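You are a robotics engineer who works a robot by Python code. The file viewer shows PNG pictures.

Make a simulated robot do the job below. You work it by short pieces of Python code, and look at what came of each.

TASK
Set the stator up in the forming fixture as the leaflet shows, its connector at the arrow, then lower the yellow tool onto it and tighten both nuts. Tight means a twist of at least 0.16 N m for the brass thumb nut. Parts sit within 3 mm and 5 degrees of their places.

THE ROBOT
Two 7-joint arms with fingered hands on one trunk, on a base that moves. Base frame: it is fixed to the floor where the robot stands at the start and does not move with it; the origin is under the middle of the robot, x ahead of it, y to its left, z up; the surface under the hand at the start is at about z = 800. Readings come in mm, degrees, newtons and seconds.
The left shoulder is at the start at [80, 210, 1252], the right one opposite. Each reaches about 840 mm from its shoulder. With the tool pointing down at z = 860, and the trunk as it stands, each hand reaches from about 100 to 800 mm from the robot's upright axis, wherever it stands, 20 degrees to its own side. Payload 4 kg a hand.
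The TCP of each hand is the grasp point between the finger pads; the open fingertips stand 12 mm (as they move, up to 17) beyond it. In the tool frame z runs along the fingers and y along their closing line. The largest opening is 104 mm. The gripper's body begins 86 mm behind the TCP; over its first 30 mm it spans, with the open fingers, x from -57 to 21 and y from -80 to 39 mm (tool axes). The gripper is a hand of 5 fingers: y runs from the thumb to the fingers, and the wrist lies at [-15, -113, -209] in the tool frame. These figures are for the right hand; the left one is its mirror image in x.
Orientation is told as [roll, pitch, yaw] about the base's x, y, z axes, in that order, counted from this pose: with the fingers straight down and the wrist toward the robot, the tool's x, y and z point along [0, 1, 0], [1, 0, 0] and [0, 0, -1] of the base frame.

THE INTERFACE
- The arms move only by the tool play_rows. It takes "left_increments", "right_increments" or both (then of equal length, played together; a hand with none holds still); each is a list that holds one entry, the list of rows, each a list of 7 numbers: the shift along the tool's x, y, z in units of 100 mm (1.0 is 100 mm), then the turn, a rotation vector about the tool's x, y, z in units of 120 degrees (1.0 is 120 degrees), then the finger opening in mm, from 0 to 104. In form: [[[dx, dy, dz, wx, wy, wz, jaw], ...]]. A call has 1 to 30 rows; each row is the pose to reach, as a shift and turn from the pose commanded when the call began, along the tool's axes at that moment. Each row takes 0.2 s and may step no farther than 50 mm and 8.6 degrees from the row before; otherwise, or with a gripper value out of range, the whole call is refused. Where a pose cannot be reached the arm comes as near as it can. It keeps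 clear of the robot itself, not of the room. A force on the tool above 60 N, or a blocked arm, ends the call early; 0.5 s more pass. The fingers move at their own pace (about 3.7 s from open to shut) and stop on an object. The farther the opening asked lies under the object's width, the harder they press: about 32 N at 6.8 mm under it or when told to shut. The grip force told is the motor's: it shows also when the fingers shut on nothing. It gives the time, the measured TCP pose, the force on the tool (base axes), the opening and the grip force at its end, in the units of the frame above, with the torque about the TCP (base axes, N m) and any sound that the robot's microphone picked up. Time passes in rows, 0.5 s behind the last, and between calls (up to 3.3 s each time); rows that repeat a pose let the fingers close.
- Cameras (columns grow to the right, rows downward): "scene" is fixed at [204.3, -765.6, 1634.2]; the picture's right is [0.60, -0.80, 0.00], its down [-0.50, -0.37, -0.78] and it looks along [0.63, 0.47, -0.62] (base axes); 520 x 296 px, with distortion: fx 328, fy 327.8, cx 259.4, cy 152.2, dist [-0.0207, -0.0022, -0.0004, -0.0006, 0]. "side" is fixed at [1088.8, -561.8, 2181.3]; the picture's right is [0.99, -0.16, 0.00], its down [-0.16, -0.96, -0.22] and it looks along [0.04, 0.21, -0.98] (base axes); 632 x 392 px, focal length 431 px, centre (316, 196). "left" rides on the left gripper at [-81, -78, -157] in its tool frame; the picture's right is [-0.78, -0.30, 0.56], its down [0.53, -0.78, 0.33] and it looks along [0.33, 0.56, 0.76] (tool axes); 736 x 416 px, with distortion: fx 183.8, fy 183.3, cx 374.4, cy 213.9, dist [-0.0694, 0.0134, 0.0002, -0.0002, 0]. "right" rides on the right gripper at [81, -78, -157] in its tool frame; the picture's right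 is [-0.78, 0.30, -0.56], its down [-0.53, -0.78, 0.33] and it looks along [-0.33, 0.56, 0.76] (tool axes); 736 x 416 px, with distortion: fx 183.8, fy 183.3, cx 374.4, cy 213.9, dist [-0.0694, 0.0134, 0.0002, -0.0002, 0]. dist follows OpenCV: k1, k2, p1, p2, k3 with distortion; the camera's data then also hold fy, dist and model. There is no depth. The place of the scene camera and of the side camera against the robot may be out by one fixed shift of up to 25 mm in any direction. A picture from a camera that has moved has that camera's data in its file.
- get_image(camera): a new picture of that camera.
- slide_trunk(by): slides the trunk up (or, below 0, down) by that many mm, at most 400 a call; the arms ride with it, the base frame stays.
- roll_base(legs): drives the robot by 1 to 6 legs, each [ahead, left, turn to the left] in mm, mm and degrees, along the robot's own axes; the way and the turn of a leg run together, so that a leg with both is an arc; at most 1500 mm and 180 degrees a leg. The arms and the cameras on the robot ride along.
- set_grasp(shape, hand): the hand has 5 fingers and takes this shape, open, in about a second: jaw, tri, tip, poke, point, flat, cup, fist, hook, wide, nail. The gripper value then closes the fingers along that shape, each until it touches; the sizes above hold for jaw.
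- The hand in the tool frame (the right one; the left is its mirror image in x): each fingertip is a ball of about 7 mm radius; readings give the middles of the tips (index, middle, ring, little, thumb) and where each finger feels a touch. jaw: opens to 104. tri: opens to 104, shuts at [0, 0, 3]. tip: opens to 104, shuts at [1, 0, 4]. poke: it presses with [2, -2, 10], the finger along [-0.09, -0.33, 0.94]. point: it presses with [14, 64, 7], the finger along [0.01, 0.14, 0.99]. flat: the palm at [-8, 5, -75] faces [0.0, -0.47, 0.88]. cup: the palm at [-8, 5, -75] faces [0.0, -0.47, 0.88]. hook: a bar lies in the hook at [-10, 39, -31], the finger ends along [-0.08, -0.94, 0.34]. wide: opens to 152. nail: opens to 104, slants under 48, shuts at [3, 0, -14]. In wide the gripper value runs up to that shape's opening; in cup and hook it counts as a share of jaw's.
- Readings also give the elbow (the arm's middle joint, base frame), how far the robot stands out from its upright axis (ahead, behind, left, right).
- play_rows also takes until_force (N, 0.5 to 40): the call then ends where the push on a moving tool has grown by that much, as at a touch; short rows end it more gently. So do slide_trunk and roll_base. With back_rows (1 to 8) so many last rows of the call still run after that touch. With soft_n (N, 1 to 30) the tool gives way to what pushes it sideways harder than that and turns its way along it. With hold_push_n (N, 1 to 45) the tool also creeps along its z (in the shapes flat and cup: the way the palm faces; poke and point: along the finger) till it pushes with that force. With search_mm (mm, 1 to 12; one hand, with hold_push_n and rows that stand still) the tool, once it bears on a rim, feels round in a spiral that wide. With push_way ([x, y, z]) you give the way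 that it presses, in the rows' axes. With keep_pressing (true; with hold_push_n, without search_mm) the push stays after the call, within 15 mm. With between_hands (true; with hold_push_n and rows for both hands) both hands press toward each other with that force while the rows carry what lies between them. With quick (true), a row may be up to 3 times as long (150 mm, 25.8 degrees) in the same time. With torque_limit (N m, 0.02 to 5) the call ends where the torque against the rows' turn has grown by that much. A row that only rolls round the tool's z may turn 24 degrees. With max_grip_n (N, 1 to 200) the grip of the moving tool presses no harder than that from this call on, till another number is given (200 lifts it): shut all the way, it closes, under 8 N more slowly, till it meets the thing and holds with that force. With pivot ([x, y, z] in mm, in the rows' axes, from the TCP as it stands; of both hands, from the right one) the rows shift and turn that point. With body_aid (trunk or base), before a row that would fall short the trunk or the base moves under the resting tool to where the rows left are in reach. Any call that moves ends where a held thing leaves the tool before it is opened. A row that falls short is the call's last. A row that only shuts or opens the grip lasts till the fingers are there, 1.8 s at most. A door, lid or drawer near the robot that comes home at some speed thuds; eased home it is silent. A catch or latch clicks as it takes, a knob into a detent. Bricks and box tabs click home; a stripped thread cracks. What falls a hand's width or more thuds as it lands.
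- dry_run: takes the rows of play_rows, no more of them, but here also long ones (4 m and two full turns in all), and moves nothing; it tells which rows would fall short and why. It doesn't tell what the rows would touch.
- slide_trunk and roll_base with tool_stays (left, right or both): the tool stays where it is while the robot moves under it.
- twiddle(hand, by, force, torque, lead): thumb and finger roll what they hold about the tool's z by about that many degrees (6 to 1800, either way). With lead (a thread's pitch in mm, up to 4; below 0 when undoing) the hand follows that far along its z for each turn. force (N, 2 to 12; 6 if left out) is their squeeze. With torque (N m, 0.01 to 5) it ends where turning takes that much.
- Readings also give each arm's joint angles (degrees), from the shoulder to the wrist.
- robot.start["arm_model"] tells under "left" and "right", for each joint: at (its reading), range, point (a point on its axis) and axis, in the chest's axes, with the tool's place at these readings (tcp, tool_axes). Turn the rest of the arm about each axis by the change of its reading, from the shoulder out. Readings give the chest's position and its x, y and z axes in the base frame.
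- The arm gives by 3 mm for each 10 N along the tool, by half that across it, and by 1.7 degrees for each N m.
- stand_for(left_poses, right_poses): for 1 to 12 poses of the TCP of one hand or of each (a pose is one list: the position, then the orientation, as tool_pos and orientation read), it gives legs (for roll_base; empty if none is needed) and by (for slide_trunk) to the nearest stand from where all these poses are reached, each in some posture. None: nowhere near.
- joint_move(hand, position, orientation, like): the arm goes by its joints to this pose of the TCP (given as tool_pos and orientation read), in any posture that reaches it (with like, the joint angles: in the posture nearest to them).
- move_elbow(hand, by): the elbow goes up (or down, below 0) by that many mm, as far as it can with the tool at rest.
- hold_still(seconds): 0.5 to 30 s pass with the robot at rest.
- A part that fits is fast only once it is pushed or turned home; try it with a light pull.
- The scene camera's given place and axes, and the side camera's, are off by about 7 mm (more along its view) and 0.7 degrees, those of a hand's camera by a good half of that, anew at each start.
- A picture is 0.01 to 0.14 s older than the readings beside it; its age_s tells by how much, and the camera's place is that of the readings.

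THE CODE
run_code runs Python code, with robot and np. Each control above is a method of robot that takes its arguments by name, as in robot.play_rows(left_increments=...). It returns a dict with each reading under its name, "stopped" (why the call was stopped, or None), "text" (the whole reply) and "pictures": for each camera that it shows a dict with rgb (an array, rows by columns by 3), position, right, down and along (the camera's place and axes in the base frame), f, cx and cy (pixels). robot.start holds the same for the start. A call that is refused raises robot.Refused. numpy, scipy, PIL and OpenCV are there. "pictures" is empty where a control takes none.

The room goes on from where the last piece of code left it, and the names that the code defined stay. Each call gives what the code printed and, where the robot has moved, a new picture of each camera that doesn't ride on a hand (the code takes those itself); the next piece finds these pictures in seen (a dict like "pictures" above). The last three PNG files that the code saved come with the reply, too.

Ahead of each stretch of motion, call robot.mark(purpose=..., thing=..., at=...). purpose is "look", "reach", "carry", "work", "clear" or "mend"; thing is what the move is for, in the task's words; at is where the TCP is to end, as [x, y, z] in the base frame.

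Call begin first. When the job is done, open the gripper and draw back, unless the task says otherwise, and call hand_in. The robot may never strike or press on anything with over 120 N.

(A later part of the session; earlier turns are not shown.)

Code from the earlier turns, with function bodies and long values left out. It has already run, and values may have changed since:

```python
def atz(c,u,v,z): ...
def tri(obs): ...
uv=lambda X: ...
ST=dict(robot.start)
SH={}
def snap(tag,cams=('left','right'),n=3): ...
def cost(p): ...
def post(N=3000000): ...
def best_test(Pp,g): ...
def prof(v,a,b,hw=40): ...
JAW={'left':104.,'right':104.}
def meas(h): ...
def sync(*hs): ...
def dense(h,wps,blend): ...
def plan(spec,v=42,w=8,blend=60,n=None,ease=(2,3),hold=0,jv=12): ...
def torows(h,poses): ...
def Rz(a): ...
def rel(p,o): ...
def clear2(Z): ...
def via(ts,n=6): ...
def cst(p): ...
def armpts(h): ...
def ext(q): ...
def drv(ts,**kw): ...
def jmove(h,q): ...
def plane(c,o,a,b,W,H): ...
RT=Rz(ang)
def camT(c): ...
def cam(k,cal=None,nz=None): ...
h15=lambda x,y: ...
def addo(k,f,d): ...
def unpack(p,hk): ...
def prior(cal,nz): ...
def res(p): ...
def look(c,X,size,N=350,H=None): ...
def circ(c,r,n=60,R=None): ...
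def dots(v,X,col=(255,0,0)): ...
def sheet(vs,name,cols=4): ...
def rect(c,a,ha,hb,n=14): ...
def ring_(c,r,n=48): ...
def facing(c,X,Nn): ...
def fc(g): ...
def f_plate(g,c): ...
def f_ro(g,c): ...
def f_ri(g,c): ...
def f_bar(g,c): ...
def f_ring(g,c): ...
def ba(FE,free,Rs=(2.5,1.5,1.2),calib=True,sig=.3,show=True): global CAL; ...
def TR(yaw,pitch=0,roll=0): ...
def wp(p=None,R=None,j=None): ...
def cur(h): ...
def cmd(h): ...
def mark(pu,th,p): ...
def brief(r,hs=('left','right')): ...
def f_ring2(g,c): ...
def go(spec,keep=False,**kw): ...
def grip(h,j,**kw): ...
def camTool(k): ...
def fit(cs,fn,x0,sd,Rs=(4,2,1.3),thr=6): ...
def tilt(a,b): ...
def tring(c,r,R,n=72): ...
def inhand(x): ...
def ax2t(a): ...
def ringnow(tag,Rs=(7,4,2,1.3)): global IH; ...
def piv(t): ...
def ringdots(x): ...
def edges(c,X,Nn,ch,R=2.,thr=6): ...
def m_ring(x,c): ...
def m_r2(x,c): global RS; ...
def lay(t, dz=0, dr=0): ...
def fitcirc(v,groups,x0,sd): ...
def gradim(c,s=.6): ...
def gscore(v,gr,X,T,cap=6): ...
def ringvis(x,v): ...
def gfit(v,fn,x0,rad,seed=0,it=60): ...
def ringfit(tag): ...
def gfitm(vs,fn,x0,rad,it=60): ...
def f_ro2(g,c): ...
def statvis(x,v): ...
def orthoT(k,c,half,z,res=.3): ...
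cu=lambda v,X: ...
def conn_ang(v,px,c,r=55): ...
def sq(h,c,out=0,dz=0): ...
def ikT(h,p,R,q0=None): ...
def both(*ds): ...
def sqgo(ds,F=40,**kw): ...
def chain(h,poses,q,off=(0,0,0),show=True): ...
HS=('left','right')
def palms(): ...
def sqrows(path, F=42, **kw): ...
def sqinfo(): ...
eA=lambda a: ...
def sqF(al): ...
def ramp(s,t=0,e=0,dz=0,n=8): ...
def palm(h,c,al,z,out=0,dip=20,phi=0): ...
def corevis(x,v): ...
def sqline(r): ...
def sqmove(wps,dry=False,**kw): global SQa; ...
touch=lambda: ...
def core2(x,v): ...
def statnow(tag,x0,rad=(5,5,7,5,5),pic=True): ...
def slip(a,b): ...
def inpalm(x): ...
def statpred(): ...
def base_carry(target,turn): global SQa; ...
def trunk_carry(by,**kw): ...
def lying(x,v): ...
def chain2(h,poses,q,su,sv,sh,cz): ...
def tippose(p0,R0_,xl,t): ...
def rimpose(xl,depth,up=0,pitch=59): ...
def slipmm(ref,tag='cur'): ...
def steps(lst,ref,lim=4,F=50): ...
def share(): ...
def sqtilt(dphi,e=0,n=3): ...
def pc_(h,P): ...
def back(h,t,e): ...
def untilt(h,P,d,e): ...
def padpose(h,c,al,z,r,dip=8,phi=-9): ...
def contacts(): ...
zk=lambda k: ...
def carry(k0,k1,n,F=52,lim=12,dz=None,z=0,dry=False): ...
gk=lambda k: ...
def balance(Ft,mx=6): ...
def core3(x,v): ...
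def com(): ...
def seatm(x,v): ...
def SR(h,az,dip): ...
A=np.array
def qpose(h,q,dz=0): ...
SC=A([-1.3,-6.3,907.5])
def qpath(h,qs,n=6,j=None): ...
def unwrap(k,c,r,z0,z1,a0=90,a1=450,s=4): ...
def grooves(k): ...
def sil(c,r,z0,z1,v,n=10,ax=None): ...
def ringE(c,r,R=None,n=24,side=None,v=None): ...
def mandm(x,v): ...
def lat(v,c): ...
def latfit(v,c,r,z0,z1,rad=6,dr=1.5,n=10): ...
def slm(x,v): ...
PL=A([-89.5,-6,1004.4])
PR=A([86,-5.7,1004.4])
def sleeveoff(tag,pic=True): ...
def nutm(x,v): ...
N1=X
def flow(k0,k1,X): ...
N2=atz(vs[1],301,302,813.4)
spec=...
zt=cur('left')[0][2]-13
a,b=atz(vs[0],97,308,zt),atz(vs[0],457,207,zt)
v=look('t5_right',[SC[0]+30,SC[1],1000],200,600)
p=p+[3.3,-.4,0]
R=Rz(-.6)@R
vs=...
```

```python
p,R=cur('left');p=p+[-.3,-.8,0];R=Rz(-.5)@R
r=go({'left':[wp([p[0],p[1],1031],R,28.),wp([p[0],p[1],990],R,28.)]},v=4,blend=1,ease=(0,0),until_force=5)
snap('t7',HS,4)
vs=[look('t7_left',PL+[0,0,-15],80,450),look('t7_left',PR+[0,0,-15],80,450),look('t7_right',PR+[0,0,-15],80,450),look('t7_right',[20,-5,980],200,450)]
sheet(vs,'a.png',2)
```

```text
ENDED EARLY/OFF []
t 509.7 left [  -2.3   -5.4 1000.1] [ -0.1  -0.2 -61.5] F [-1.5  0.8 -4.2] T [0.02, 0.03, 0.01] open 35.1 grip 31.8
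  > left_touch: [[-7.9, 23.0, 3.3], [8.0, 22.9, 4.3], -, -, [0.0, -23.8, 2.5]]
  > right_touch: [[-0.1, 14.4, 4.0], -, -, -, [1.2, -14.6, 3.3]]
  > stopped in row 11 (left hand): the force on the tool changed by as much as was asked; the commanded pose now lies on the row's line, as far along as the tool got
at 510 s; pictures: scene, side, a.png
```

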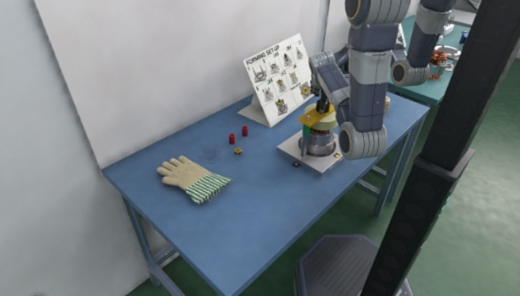

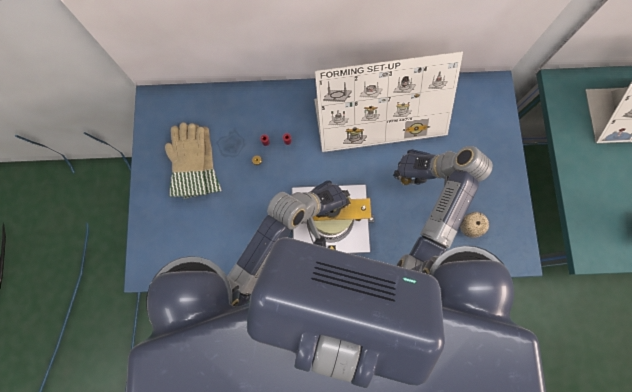

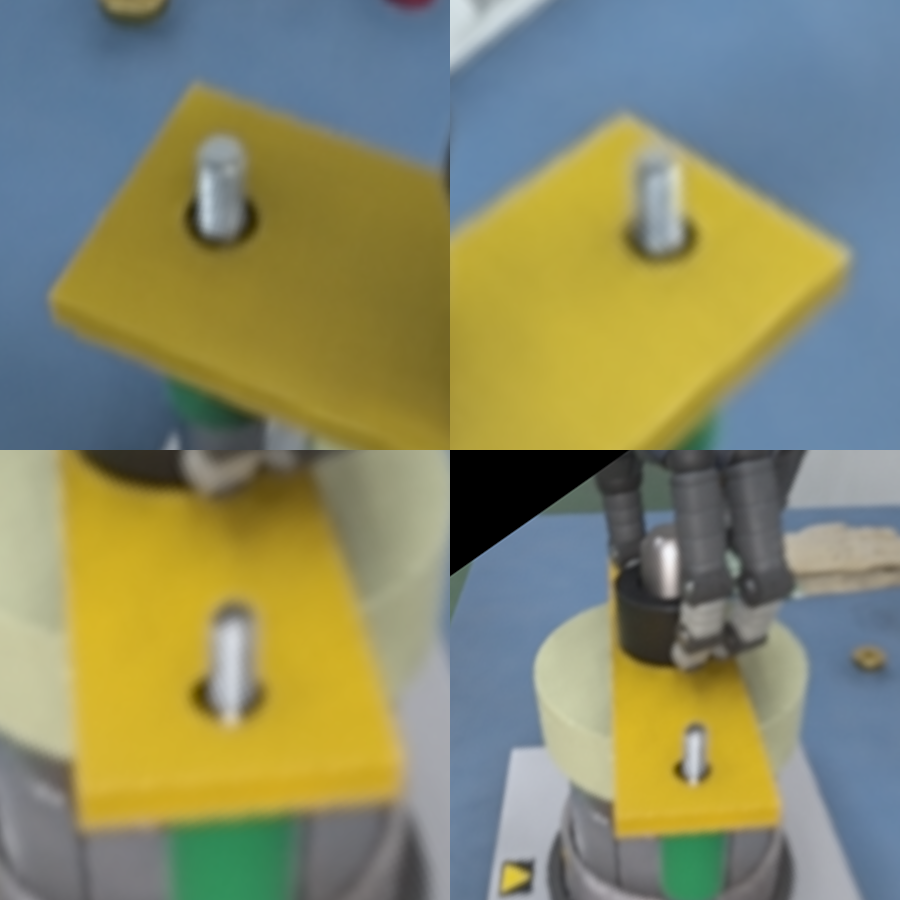

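```python
p,R=cur('left');mark('clear','yellow tool',p+[0,0,68])
r=go({'left':[wp(p-[.4,0,1.5],R,44.),wp(p-[.4,0,1.5],R,62.)]},ease=(0,0),blend=0,jv=12)
spec={'left':[wp(p+[0,0,70],R,62.),wp([-150,110,1060],TR(-25),56.),wp(N1+[0,-5,130],TR(10),50.),wp(N1+[0,0,55],TR(15),50.)]}
if ST['left_opening']>54 and go(spec,dry=True,blend=20)['text'].startswith('every'):
    mark('reach','brass nut',N1)
    r=go(spec,blend=20)
    r=brief(robot.set_grasp(shape='tip',hand='left'),('left',));JAW['left']=104.
snap('n0',('left','right','scene','side'),3)
vs=[look('n0_left',N1,90,450),look('n0_right',[20,-5,960],240,450),look('n0_scene',[0,-5,940],300,450),look('n0_side',[0,-5,960],300,450)];dots(vs[0],circ(N1,15.5,36))
sheet(vs,'a.png',2)
```

```text
t 511.5 left [  1.1  -6.  997.8] [  0.   -0.4 -61.7] F [ 0.6 -0.1  3.1] T [0.02, -0.02, 0.01] open 64.5 grip 11.8
  > left_touch: [-, [9.9, 40.9, 11.0], -, -, [-3.9, -44.6, 11.7]]
  > right_touch: [[-0.2, 14.4, 4.3], -, -, -, [0.5, -14.8, 3.0]]
dry 15 every row is in reach
left fingertips at the last pose, as now bent (base frame): [[948.0, -76.0, 864.0], [931.0, -75.0, 864.0], [922.0, -125.0, 924.0], [911.0, -127.0, 930.0], [951.0, -154.0, 865.0]]
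t 515.1 left [-240.5  202.4  868.2] [ 0.3  0.  15.1] F [-0.2 -0.5  0.1] T [-0.03, 0.01, -0.03] open 49.2 grip 0.0
  > right_touch: [[0.0, 13.4, 3.8], -, -, -, [1.4, -15.5, 3.0]]
t 516.0 left [-240.3  202.2  868.2] [ 0.3  0.  15. ] F [-0.1  0.3  0.2] T [0.0, 0.0, 0.0] open 98.0 grip 0.1
  > right_touch: [[0.2, 14.2, 4.2], -, -, -, [1.7, -15.5, 3.0]]
at 516 s; pictures: scene, side, a.png
```

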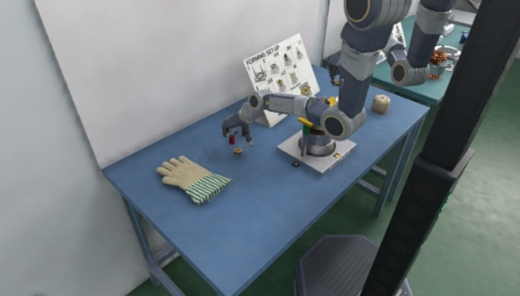

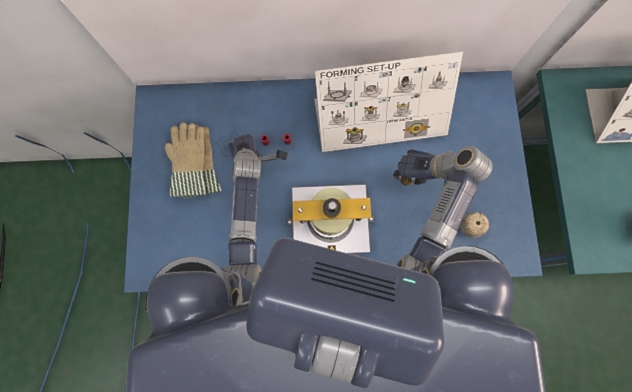

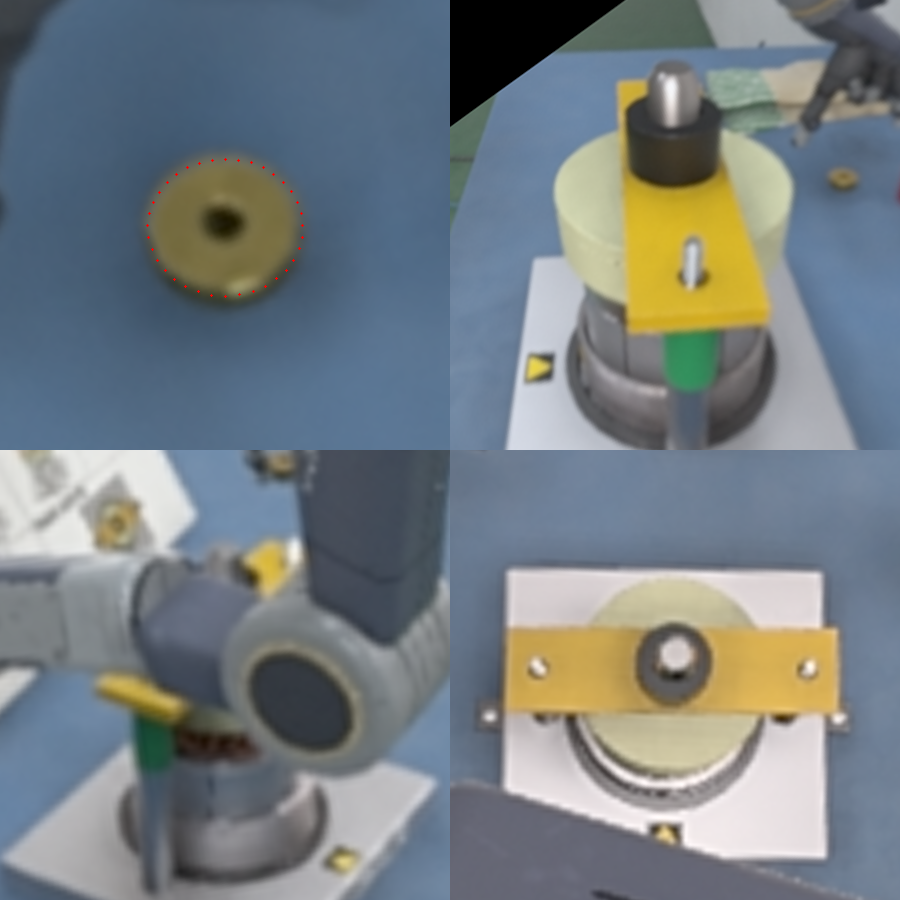

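```python
print(flow('t7_right','n0_right',[[107,22,984],[107,-33,984]]))
N1=atz(vs[0],223,222,813.4);print(N1)
r=go({'left':[wp([N1[0],N1[1],826],TR(15),46.)]},v=12,ease=(1,2))
snap('n1',('left',),3);v=look('n1_left',N1,60,400)
xn=gfitm([v],lambda x,v:np.vstack([ringE([x[0],x[1],813.4],3.7,n=12),ringE([x[0],x[1],813.4],15.2,side=-1,v=v)]),N1[:2],A([4,4]));print(xn-cur('left')[0][:2])
if np.linalg.norm(xn-N1[:2])<3.5:
    r=go({'left':[wp([xn[0],xn[1],813.2],TR(15),39.)]},v=6,ease=(0,1),until_force=3)
    r=go({'left':[wp(None,None,20.)]},jv=1000,ease=(0,0),hold=2,max_grip_n=8);print(ST['left_fingertips'])
snap('n2',('left',),3)
sheet([dots(v,circ([xn[0],xn[1],813.4],15.2,36)),look('n2_left',N1,80,400)],'a.png',2)
```

```text
[[0.6 0.8]
 [1.6 1.7]]
[-236.5  202.5  813.4]
t 518.1 left [-235.6  204.1  826.5] [ 0.   0.1 15. ] F [-0.7 -0.3  0. ] T [-0.0, 0.02, 0.03] open 39.4 grip 0.0
  > right_touch: [[-0.6, 15.2, 3.8], -, -, -, [0.9, -15.2, 2.9]]
gfit [-234.9, 201.0] -0.433
[ 0.7 -3.2]
t 519.4 left [-232.3  200.5  813.8] [ 0.   0.1 15. ] F [-0.1 -0.   0.9] T [-0.01, 0.01, -0.02] open 40.6 grip 0.0
  > right_touch: [[-1.5, 14.9, 4.7], -, -, -, [1.0, -14.4, 3.5]]
t 521.2 left [-232.2  200.4  813.8] [ 0.   0.1 15. ] F [ 0.6  0.3 -0.1] T [-0.0, 0.01, -0.02] open 27.5 grip 6.6
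  > left_mean force: [0.04, 0.1, -0.03]
  > left_touch: [[1.1, 14.2, 4.6], -, -, -, [2.0, -15.3, 3.7]]
  > right_mean force: [0.01, 0.08, -0.61]
  > right_touch: [[-1.9, 15.2, 4.2], -, -, -, [0.8, -14.6, 3.1]]
[[-0.5, 19.2, 4.5], [9.0, -4.1, -54.8], [23.9, -7.5, -62.8], [35.8, -7.0, -67.9], [-1.0, -21.4, 2.6]]
at 521 s; pictures: scene, side, a.png
```

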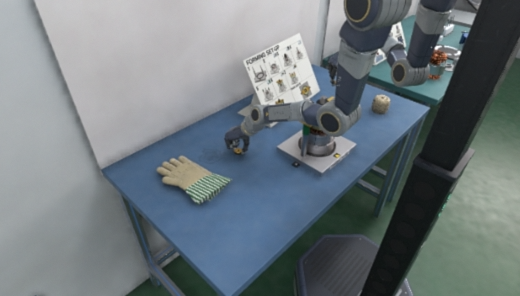

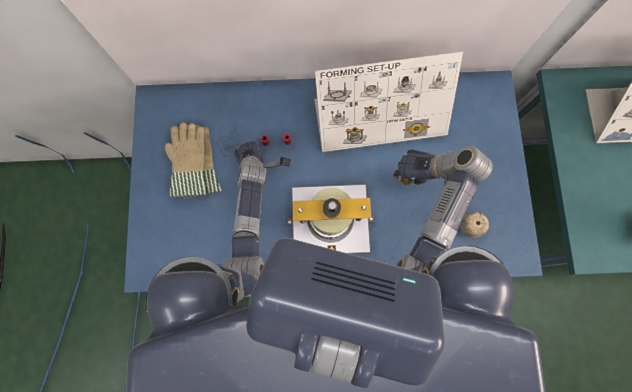

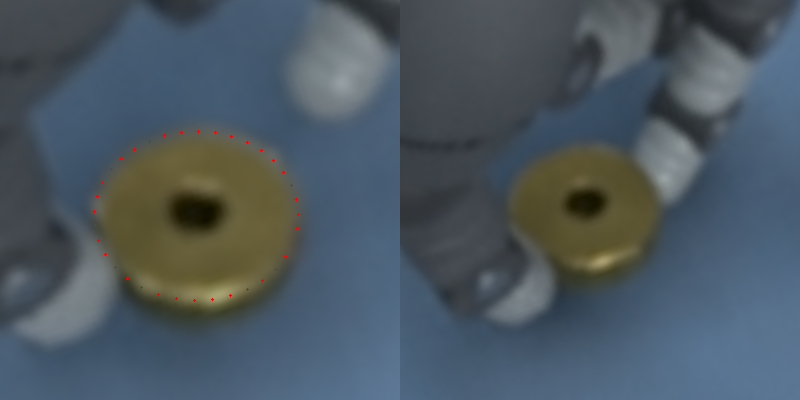

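```python
PL=A([-89.8,-5.2,1004.4]);PR=A([86.3,-5.0,1004.4])
spec={'left':[wp(cur('left')[0]+[0,0,90],TR(12),20.),wp([-170,90,1030],TR(-20),20.),wp(PL+[-12,12,38],TR(-42),20.),wp(PL+[0,0,23],TR(-45),20.)],'right':[wp([175,50,1035],TR(60),20.),wp(PR+[15,8,38],TR(47),20.),wp(PR+[0,0,23],TR(45),20.)]}
if go(spec,dry=True,blend=25)['text'].startswith('every'):
    mark('carry','brass nuts',PL+[0,0,12])
    r=go(spec,blend=25,v=34,ease=(2,4))
    snap('n3',HS,5)
    vs=[look('n3_'+k,P+[0,0,5],70,500) for P in(PL,PR) for k in HS]
    sheet(vs,'a.png',2)
```

```text
dry 13 every row is in reach
left fingertips at the last pose, as now bent (base frame): [[1081.0, -328.0, 1022.0], [1057.0, -335.0, 1081.0], [1045.0, -325.0, 1089.0], [1038.0, -316.0, 1094.0], [1049.0, -353.0, 1023.0]]
right fingertips at the last pose, as now bent (base frame): [[1232.0, -346.0, 1023.0], [1252.0, -358.0, 1086.0], [1266.0, -349.0, 1093.0], [1277.0, -343.0, 1098.0], [1256.0, -376.0, 1024.0]]
t 525.5 left [ -90.3   -7.9 1025.4] [ -0.3  -0.1 -44.7] F [-0.   0.3 -0.4] T [-0.03, 0.02, 0.01] open 24.9 grip 8.1
t 525.5 right [  89.6   -6.5 1027.7] [ 0.2 -0.6 45.3] F [ 0.1 -0.3 -0.7] T [0.02, 0.04, 0.01] open 22.2 grip 8.2
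  > left_touch: [[0.2, 13.6, 4.0], -, -, -, [1.8, -15.0, 3.3]]
  > right_touch: [[-0.7, 13.8, 3.9], -, -, -, [0.7, -14.5, 3.2]]
at 525 s; pictures: scene, side, a.png
```

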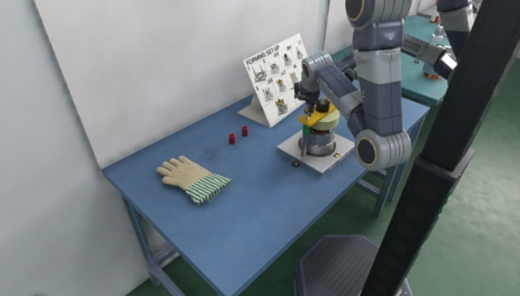

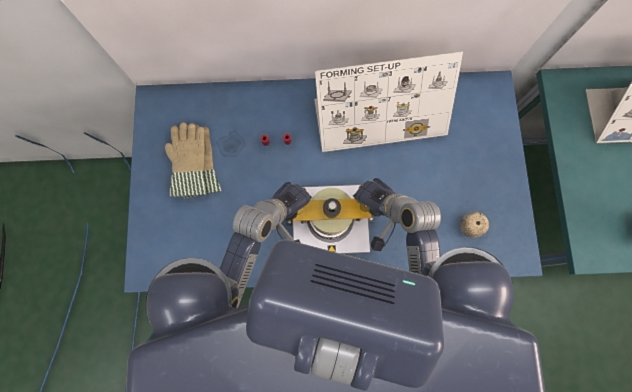

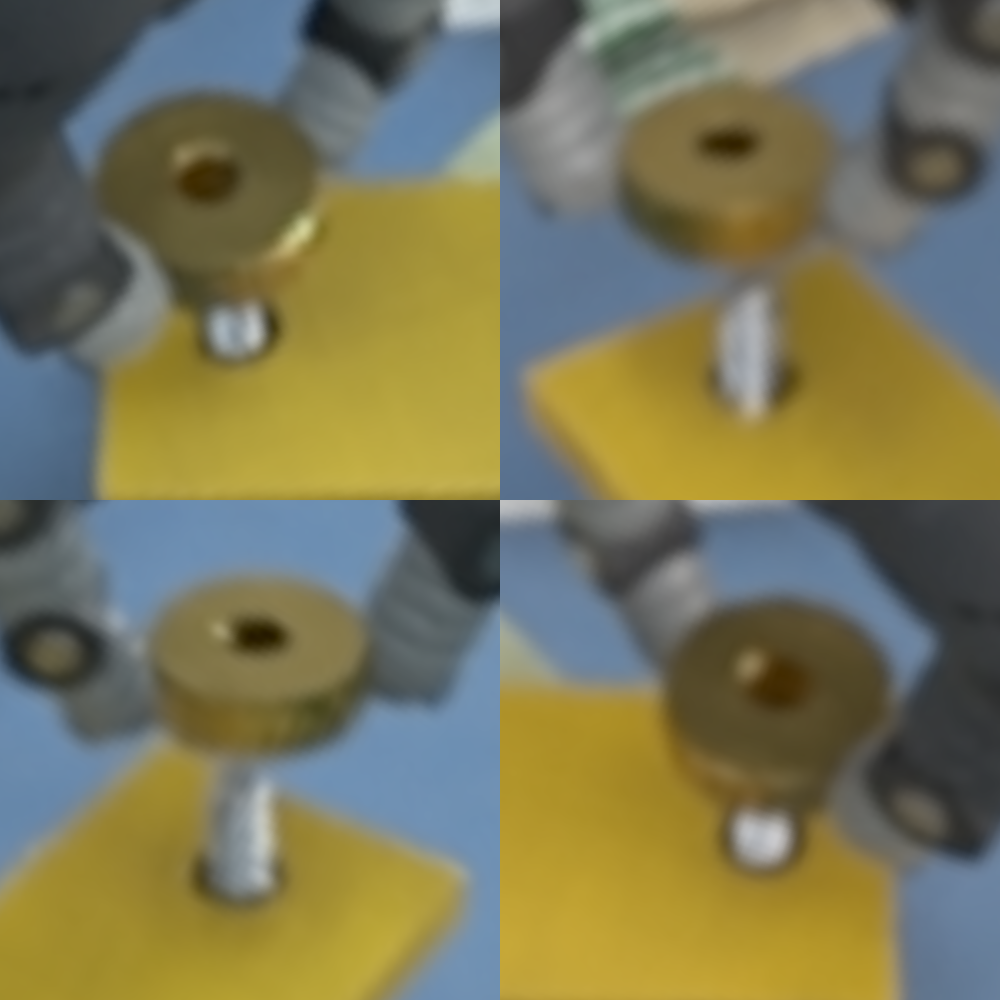

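```python
nl=tri([(vs[0],208,177),(vs[1],228,147)]);pl=tri([(vs[0],235,330),(vs[1],252,383)]);nr=tri([(vs[2],260,137),(vs[3],277,183)]);pr=tri([(vs[2],242,375),(vs[3],262,340)])
print(nl,pl,nr,pr,sep='\n');print(nl[0]-pl[0],nr[0]-pr[0])
def nut3(x,v):
    R=tilt(x[3],x[4]);return np.vstack([ringE(x[:3],14.9,R,36),ringE(x[:3]-R[:,2]*x[5],14.9,R,36,side=1,v=v),ringE(x[:3],3.8,R,10)])
for h,i,n_ in(('left',0,nl),('right',2,nr)):
    for v in vs[i:i+2]:
        f=lambda y,v:nut3(np.r_[y[:2],n_[0][2],y[2:]],v);y=gfitm([v],f,list(n_[0][:2])+[0,0,10],A([2.5,2.5,12,12,3]));dots(v,f(y,v)[:,:3])
    p,R=cur(h);print(h,'nut in tool',R.T@(n_[0]-p))
sheet(vs,'a.png',2)
```

```text
(array([ -95.3,   -4.6, 1024.4]), [0.8191946115565334, 0.8191946115565795])
(array([-92.1,  -2.6, 981.7]), [0.9502887349890757, 0.9502887349891836])
(array([  89.8,   -4.8, 1026.2]), [0.5695115134028408, 0.5695115134026215])
(array([ 88.1,  -3.1, 982.5]), [0.8211558308218813, 0.8211558308218924])
[-3.2 -2.  42.7] [ 1.7 -1.7 43.7]
gfit [-95.9, -3.6, 0.4, -4.0, 8.9] -0.373
gfit [-95.7, -5.8, 1.9, -1.0, 8.4] -0.315
left nut in tool [ 5.8 -1.2  1. ]
gfit [90.1, -3.6, -0.8, 1.3, 9.4] -0.412
gfit [89.6, -5.3, -4.9, -2.4, 9.2] -0.33
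right nut in tool [-1.5  1.1  1.5]
at 525 s; pictures: a.png
```

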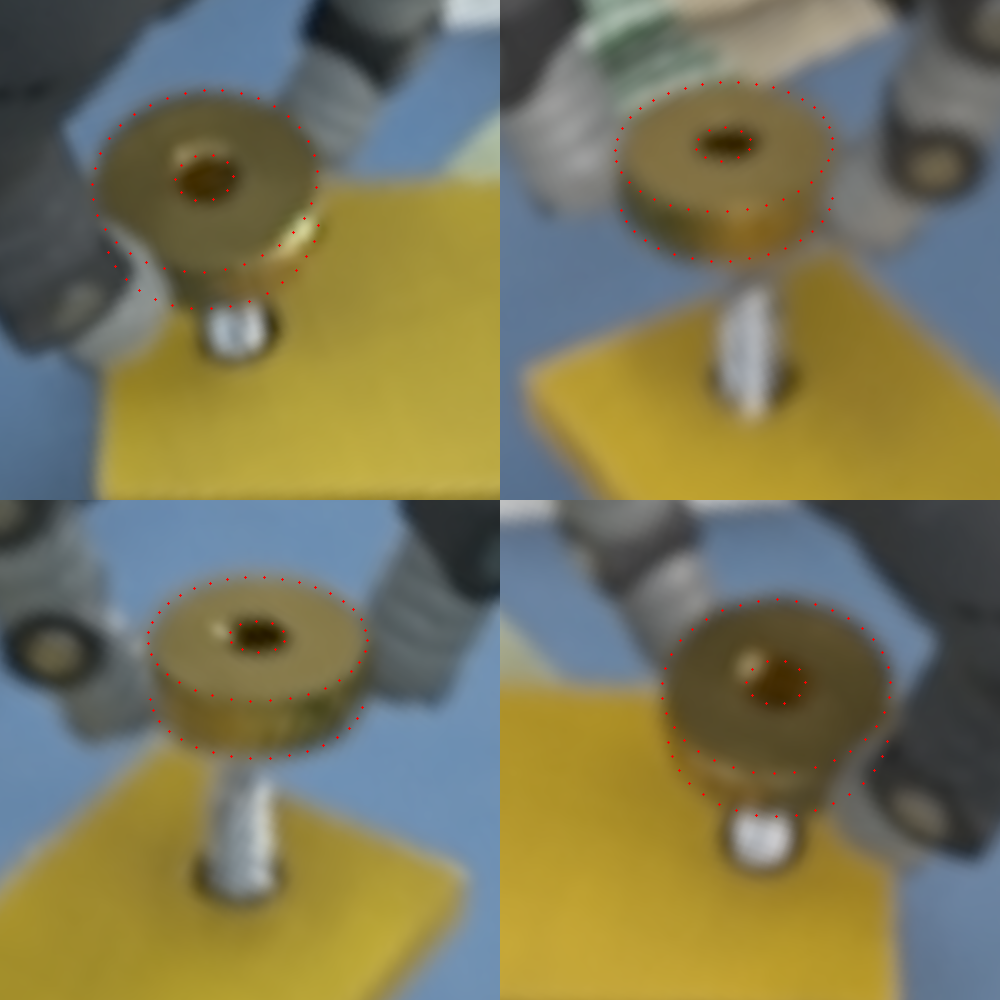

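```python
d={'left':A([3.0,2.0,-6.]),'right':A([-1.7,1.9,-7.5])}
r=go({h:[wp(cur(h)[0]+d[h],cur(h)[1],20.)] for h in HS},n=3,ease=(0,1))
snap('n4',HS,5)
vs=[look('n4_'+k,P+[0,0,3],60,500) for P in(PL,PR) for k in HS]
sheet(vs,'a.png',2)
```

```text
t 526.3 left [ -87.9   -4.6 1019.6] [  0.3  -0.1 -44.7] F [ 0.7  0.3 -0.3] T [0.04, 0.01, 0.01] open 25.1 grip 8.1
t 526.3 right [  87.7   -3.8 1020.7] [ 0.2 -0.6 45.3] F [-0.5 -0.5 -0.6] T [-0.01, 0.02, -0.01] open 23.8 grip 8.4
  > left_touch: [[0.9, 13.6, 3.9], -, -, -, [2.1, -15.3, 3.1]]
  > right_touch: [[-0.7, 14.1, 4.4], -, -, -, [-0.4, -15.9, 3.6]]
at 526 s; pictures: scene, side, a.png
```

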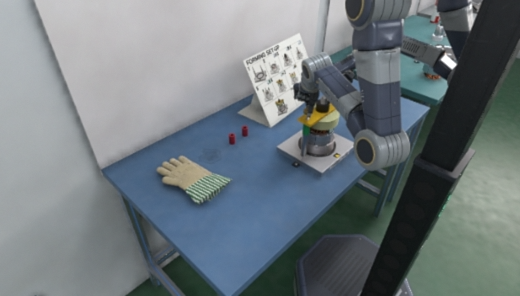

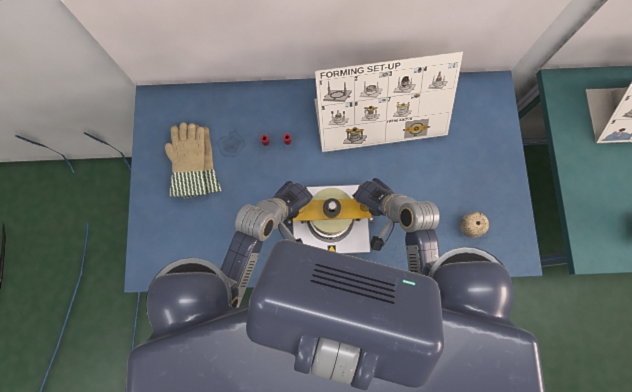

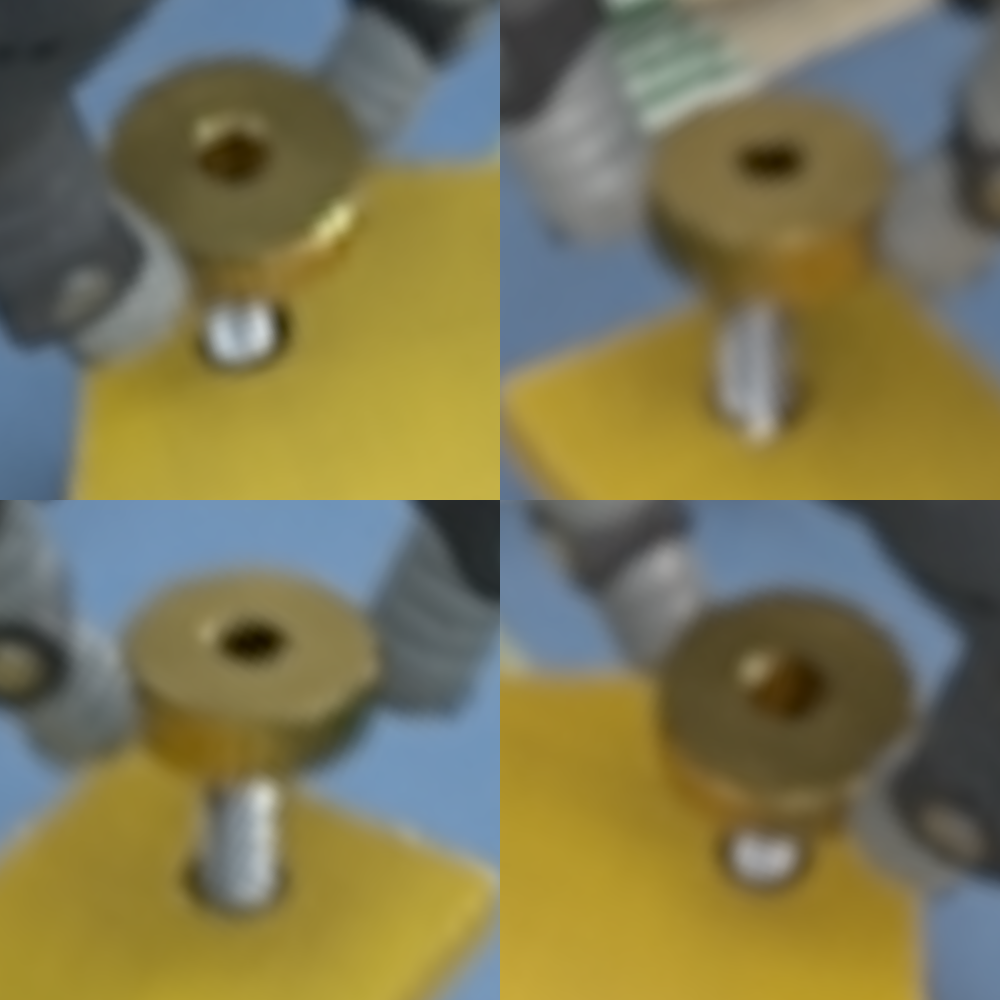

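```python
for h,d in(('right',A([-1.8,0,0])),('left',A([.3,-1.6,0]))):
    p,R=cur(h);r=go({h:[wp(p+d+[0,0,-1],R,20.),wp(p+d+[0,0,-11],R,20.)]},v=1.5,blend=.5,ease=(0,0),until_force=1.6)
snap('n5',HS,5)
vs=[look('n5_'+k,P+[0,0,0],60,500) for P in(PL,PR) for k in HS]
sheet(vs,'a.png',2)
```

```text
t 528.2 right [  84.7   -2.9 1008.5] [ 0.2 -0.4 45.4] F [0.8 0.2 0.2] T [0.03, -0.02, -0.04] open 24.3 grip 8.2
  > left_touch: [[0.3, 14.8, 3.6], -, -, -, [1.9, -15.0, 2.2]]
  > right_touch: [[0.4, 14.1, 4.4], -, -, -, [0.7, -15.9, 2.6]]
t 530.3 left [ -89.1   -6.2 1009.8] [  0.3  -0.1 -44.7] F [ 0.1 -0.7 -1.3] T [0.02, -0.04, -0.02] open 25.1 grip 8.2
  > left_touch: [[0.4, 14.4, 4.3], -, -, -, [2.6, -14.5, 2.5]]
  > right_touch: [[0.4, 13.8, 4.3], -, -, -, [0.7, -15.0, 2.7]]
at 530 s; pictures: scene, side, a.png
```

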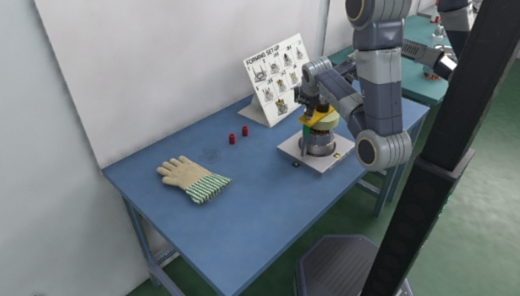

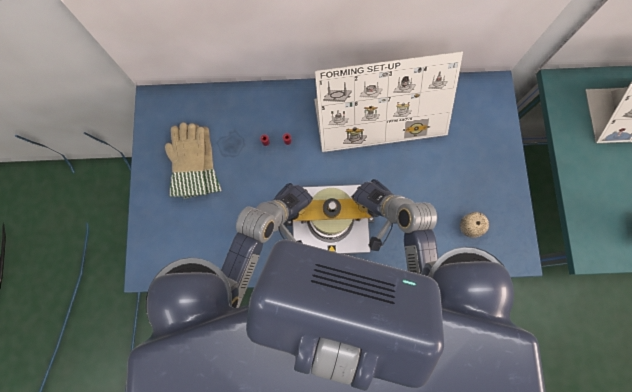

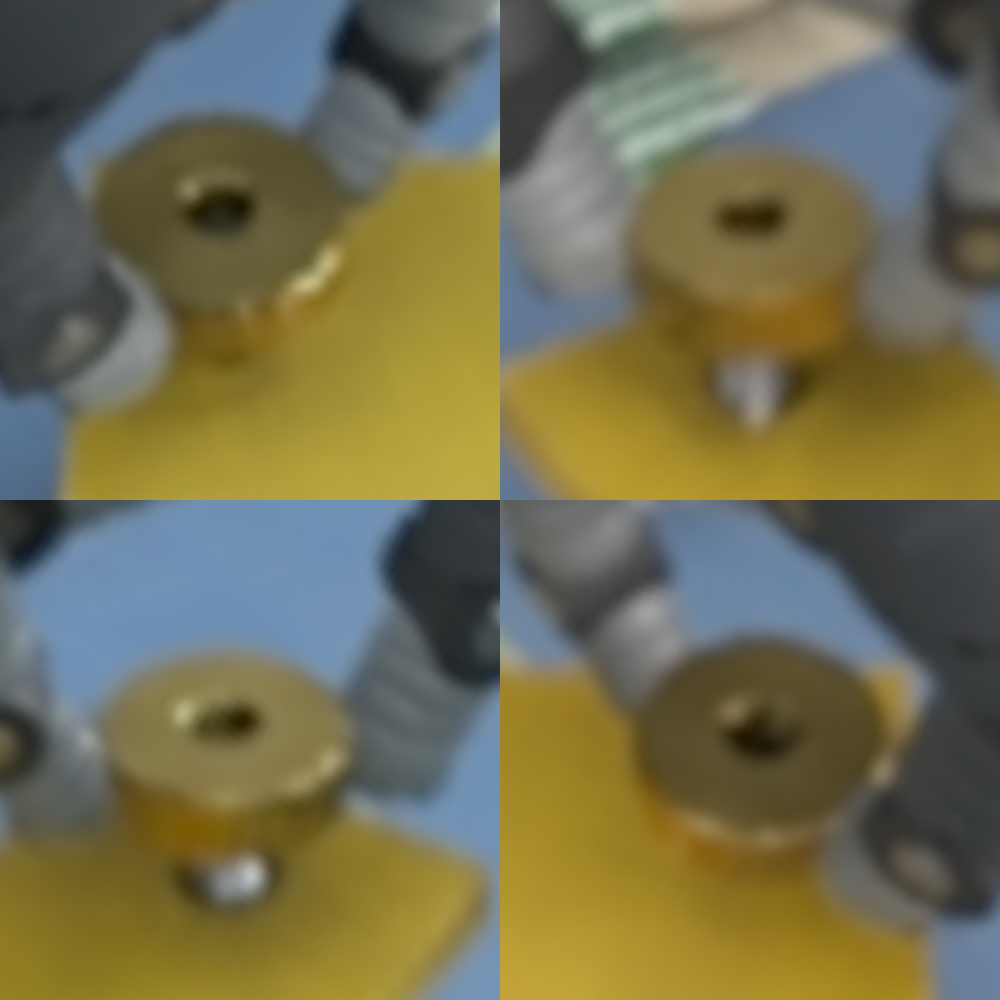

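```python
for h in('right','left'):
    p,R=cur(h);r=go({h:[wp(p+[0,0,-10],R,20.)]},v=1.5,ease=(0,0),until_force=2.5)
snap('n6',HS,5)
vs=[look('n6_'+k,P+[0,0,-3],60,500) for P in(PL,PR) for k in HS]
sheet(vs,'a.png',2)
```

```text
ENDED EARLY/OFF []
t 532.0 right [  85.9   -3.4 1003.4] [ 0.  -0.3 45.3] F [ 2.  -0.2  0.2] T [-0.0, -0.04, 0.0] open 24.3 grip 7.6
  > left_touch: [[1.5, 15.3, 3.8], -, -, -, [1.4, -15.3, 3.0]]
  > right_touch: [[0.2, 13.7, 4.3], -, -, -, [0.8, -14.9, 3.3]]
  > stopped in row 6 (right hand): the force on the tool changed by as much as was asked; the commanded pose now lies on the row's line, as far along as the tool got
ENDED EARLY/OFF []
t 533.6 left [ -88.    -7.3 1003.7] [  0.3  -0.1 -44.7] F [ 0.5 -0.4  0.8] T [0.01, 0.0, 0.01] open 25.6 grip 8.5
  > left_touch: [[2.0, 15.5, 4.2], -, -, -, [1.5, -15.3, 2.9]]
  > right_touch: [[0.1, 14.1, 3.9], -, -, -, [0.9, -15.1, 2.4]]
  > stopped in row 6 (left hand): the force on the tool changed by as much as was asked; the commanded pose now lies on the row's line, as far along as the tool got
at 534 s; pictures: scene, side, a.png
```

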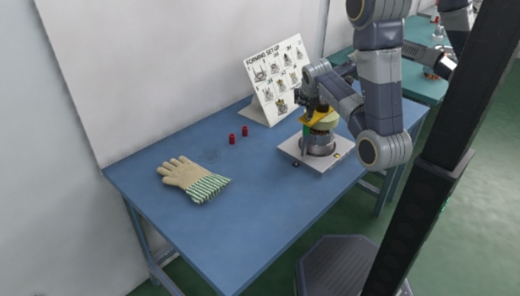

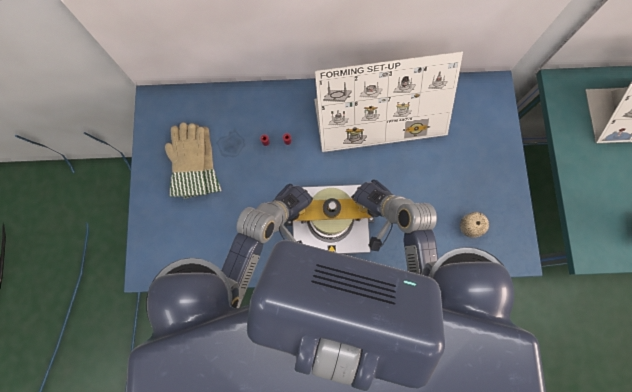

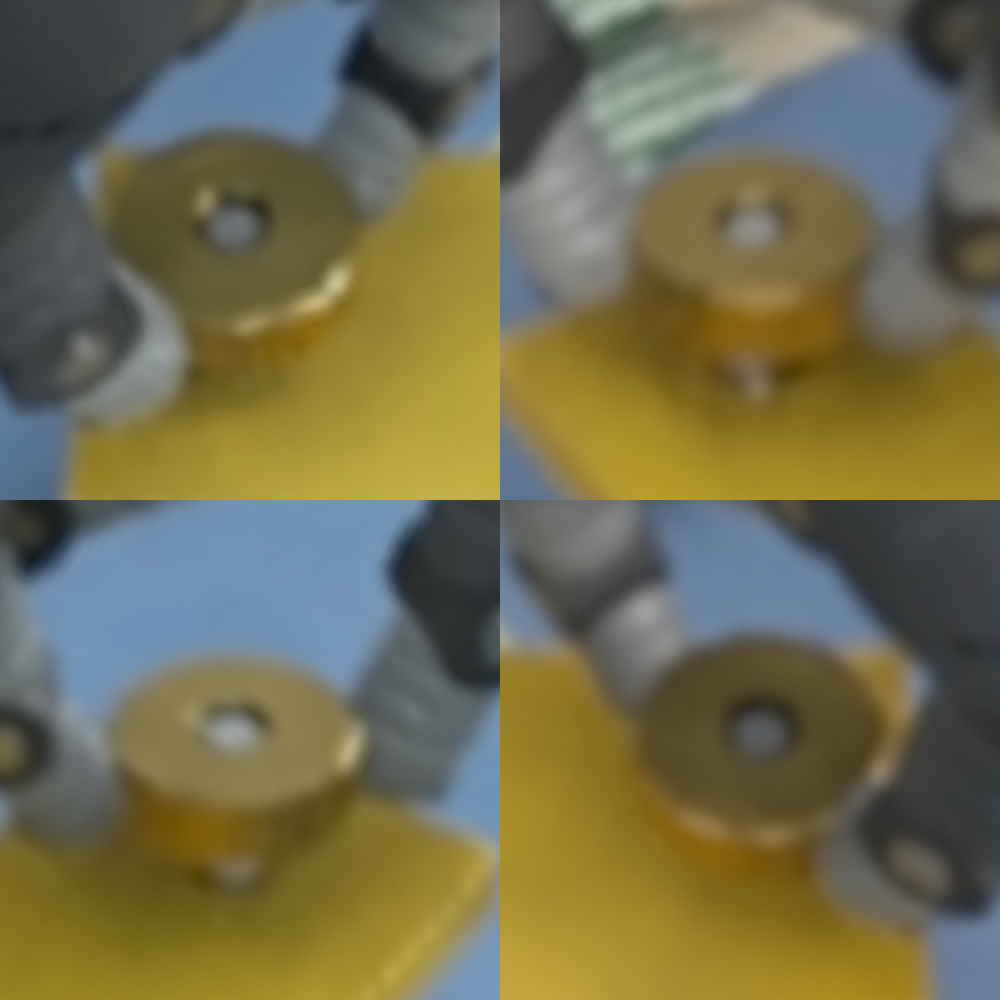

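```python
mark('work','brass nut',cur('right')[0]-[0,0,5])
r=brief(robot.twiddle(hand='right',by=360.,force=6.,torque=.12,lead=1.25),('right',));sync();print(ST['right_fingertips'])
snap('n7',HS,5)
sheet([look(t+'_'+k,PR+[0,0,-5],60,500) for t in('n6','n7') for k in HS],'a.png',2)
```

```text
t 552.2 right [  84.9   -3.6 1003.2] [ 0.  -0.4 45.3] F [0.3 0.5 0.1] T [0.01, -0.02, 0.04] open 32.5 grip 0.1
  > left_touch: [[0.7, 15.7, 4.7], -, -, -, [1.6, -14.7, 3.4]]
  > fingers rolled: 358.0
  > strokes: 9
[[5.6, 22.8, 4.5], [-8.5, -3.2, -51.7], [-24.7, -5.9, -58.8], [-36.7, -7.1, -65.0], [-5.8, -24.9, 2.0]]
at 552 s; pictures: scene, side, a.png
```

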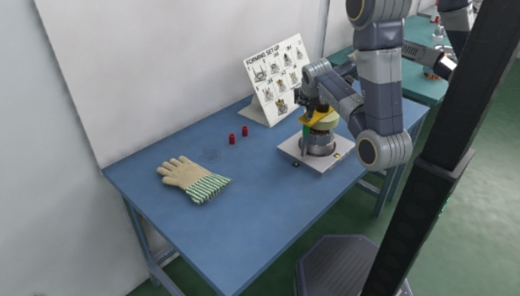

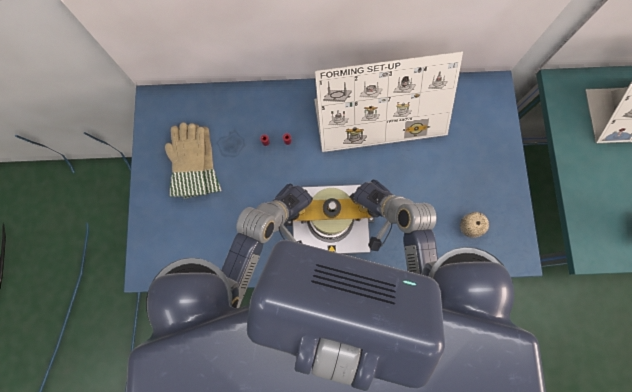

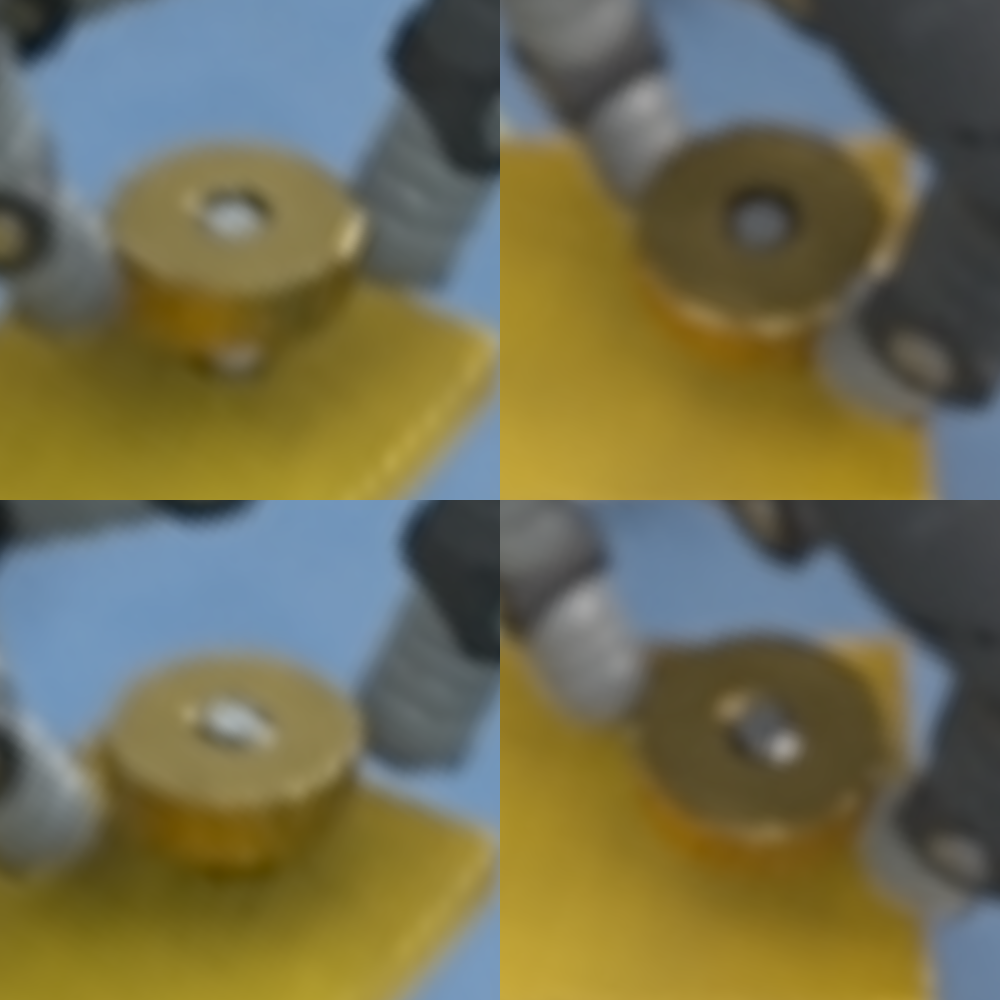

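```python
r=brief(robot.twiddle(hand='right',by=1150.,force=6.,torque=.1,lead=1.4),('right',));sync();print(ST['right_fingertips'])
snap('n8',HS,5)
sheet([look(t+'_'+k,PR+[0,0,-5],60,500) for t in('n7','n8') for k in HS],'a.png',2)
```

```text
t 608.5 right [ 85.1  -2.  998.3] [ 0.2 -0.6 10.1] F [-0.5 -0.2  1.9] T [-0.02, -0.0, -0.01] open 32.5 grip 0.1
  > left_mean force: [1.17, 0.19, -0.36]
  > left_touch: [[0.8, 15.0, 4.4], -, -, -, [1.6, -13.7, 2.3]]
  > right_mean force: [0.14, -0.08, 0.98]
  > right_touch: [-, -, -, -, [1.4, -30.4, 12.1]]
  > fingers rolled: 887.0
  > strokes: 22
  > stopped: the twist at the wrist rose to the torque asked for
[[1.6, 19.8, 4.1], [-8.5, -3.0, -58.2], [-25.2, -4.4, -64.9], [-37.9, -6.1, -69.6], [-2.1, -26.9, 3.3]]
at 609 s; pictures: scene, side, a.png
```

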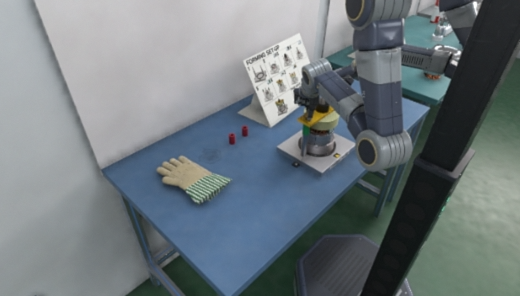

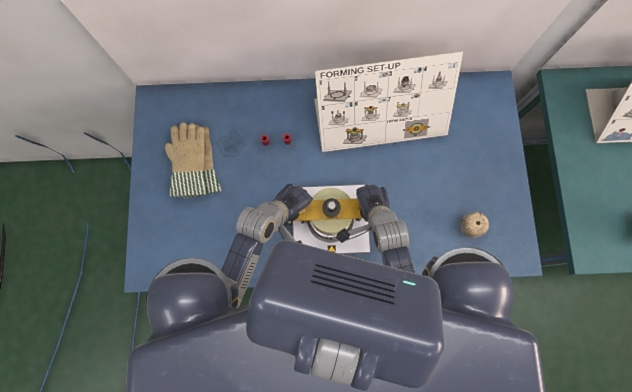

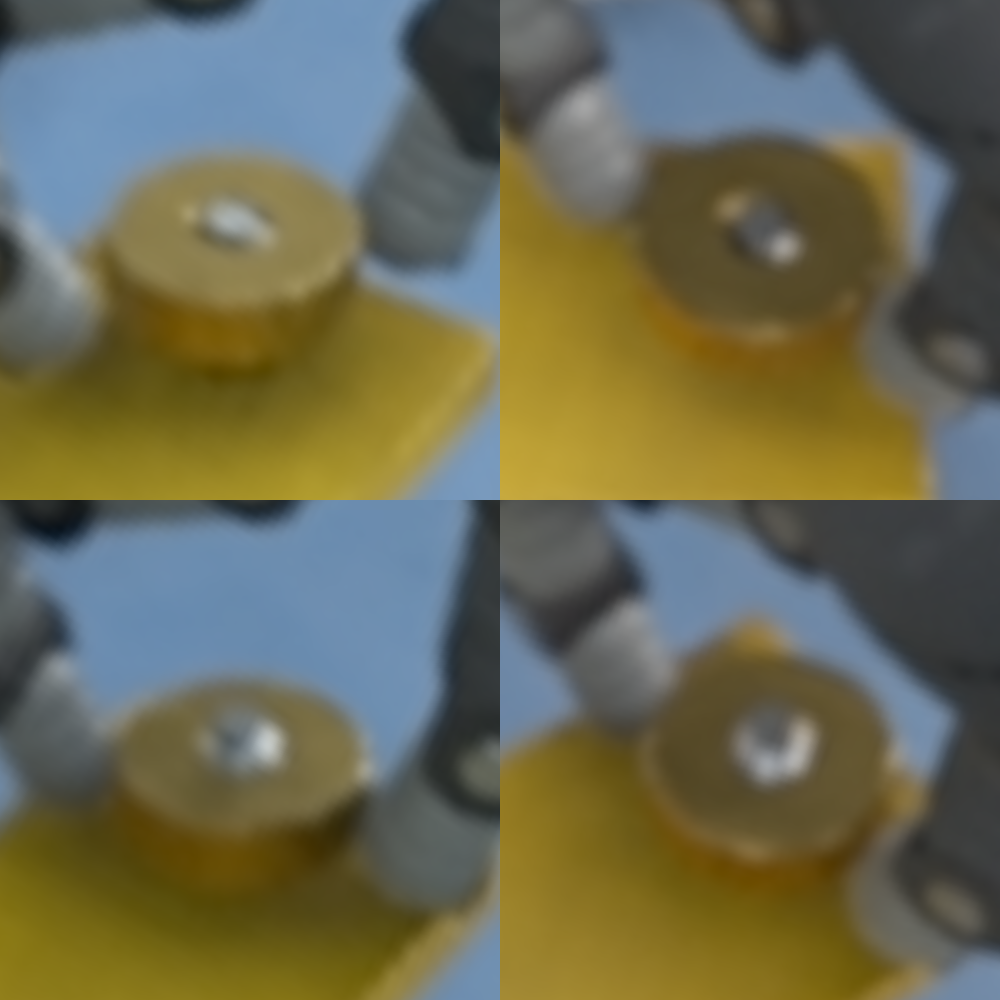

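```python
v=look('n6_left',PL+[0,0,-3],60,500);c=SH['n6_left'];p6,R6=uv(c['tp']),RT.T@c['tR'];X=atz(v,235,224,p6[2]-.5);print('left nut in tool',R6.T@(X-p6))
v=look('n8_right',PR+[0,0,-5],60,500);p,R=cur('right');X=atz(v,268,256,p[2]);print('right nut in tool',R.T@(X-p))
pl_,Rl=cur('left')
mark('work','brass nut',pl_-[0,0,4])
r=go({'left':[wp(pl_,Rl,34.),wp(pl_+Rl@[3.8,-.5,0]+[0,0,.5],Rl,36.)],'right':[wp(p+[0,0,1.8],Rz(8)@R,36.),wp(p+R@[0,-1.5,0]+[0,0,2],Rz(35)@R,36.)]},blend=0,jv=7,ease=(1,1),max_grip_n=200)
print(ST['left_fingertips'],ST['right_fingertips'])
snap('n9',HS,5)
vs=[look('n9_'+k,P+[0,0,-5],70,500) for P in(PL,PR) for k in HS]
for i,v in enumerate(vs):
    p,R=cur(HS[i//2]);dots(v,A([p]+[p+R@ST[HS[i//2]+'_fingertips'][j] for j in(0,4)]))
sheet(vs,'a.png',2)
```

```text
left nut in tool [5.9 0.7 0.5]
right nut in tool [-2.1 -4.8 -0.1]
t 610.4 left [ -92.1   -3.8 1003.1] [  0.3  -0.1 -44.7] F [ 0.  -0.4  1. ] T [0.03, -0.01, -0.03] open 35.8 grip 0.0
t 610.4 right [  84.8   -3.6 1001.7] [ 0.1 -0.4 45. ] F [ 0.3 -0.3  0.3] T [-0.01, 0.02, 0.0] open 36.5 grip 0.0
[[-1.3, 25.1, 4.0], [8.7, -4.7, -50.3], [25.4, -7.2, -59.7], [37.8, -7.7, -66.8], [-0.2, -25.7, 2.7]] [[-0.2, 24.9, 3.9], [-8.4, -4.0, -47.1], [-25.4, -6.2, -54.5], [-35.2, -7.8, -62.2], [0.3, -26.0, 3.1]]
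at 610 s; pictures: scene, side, a.png
```

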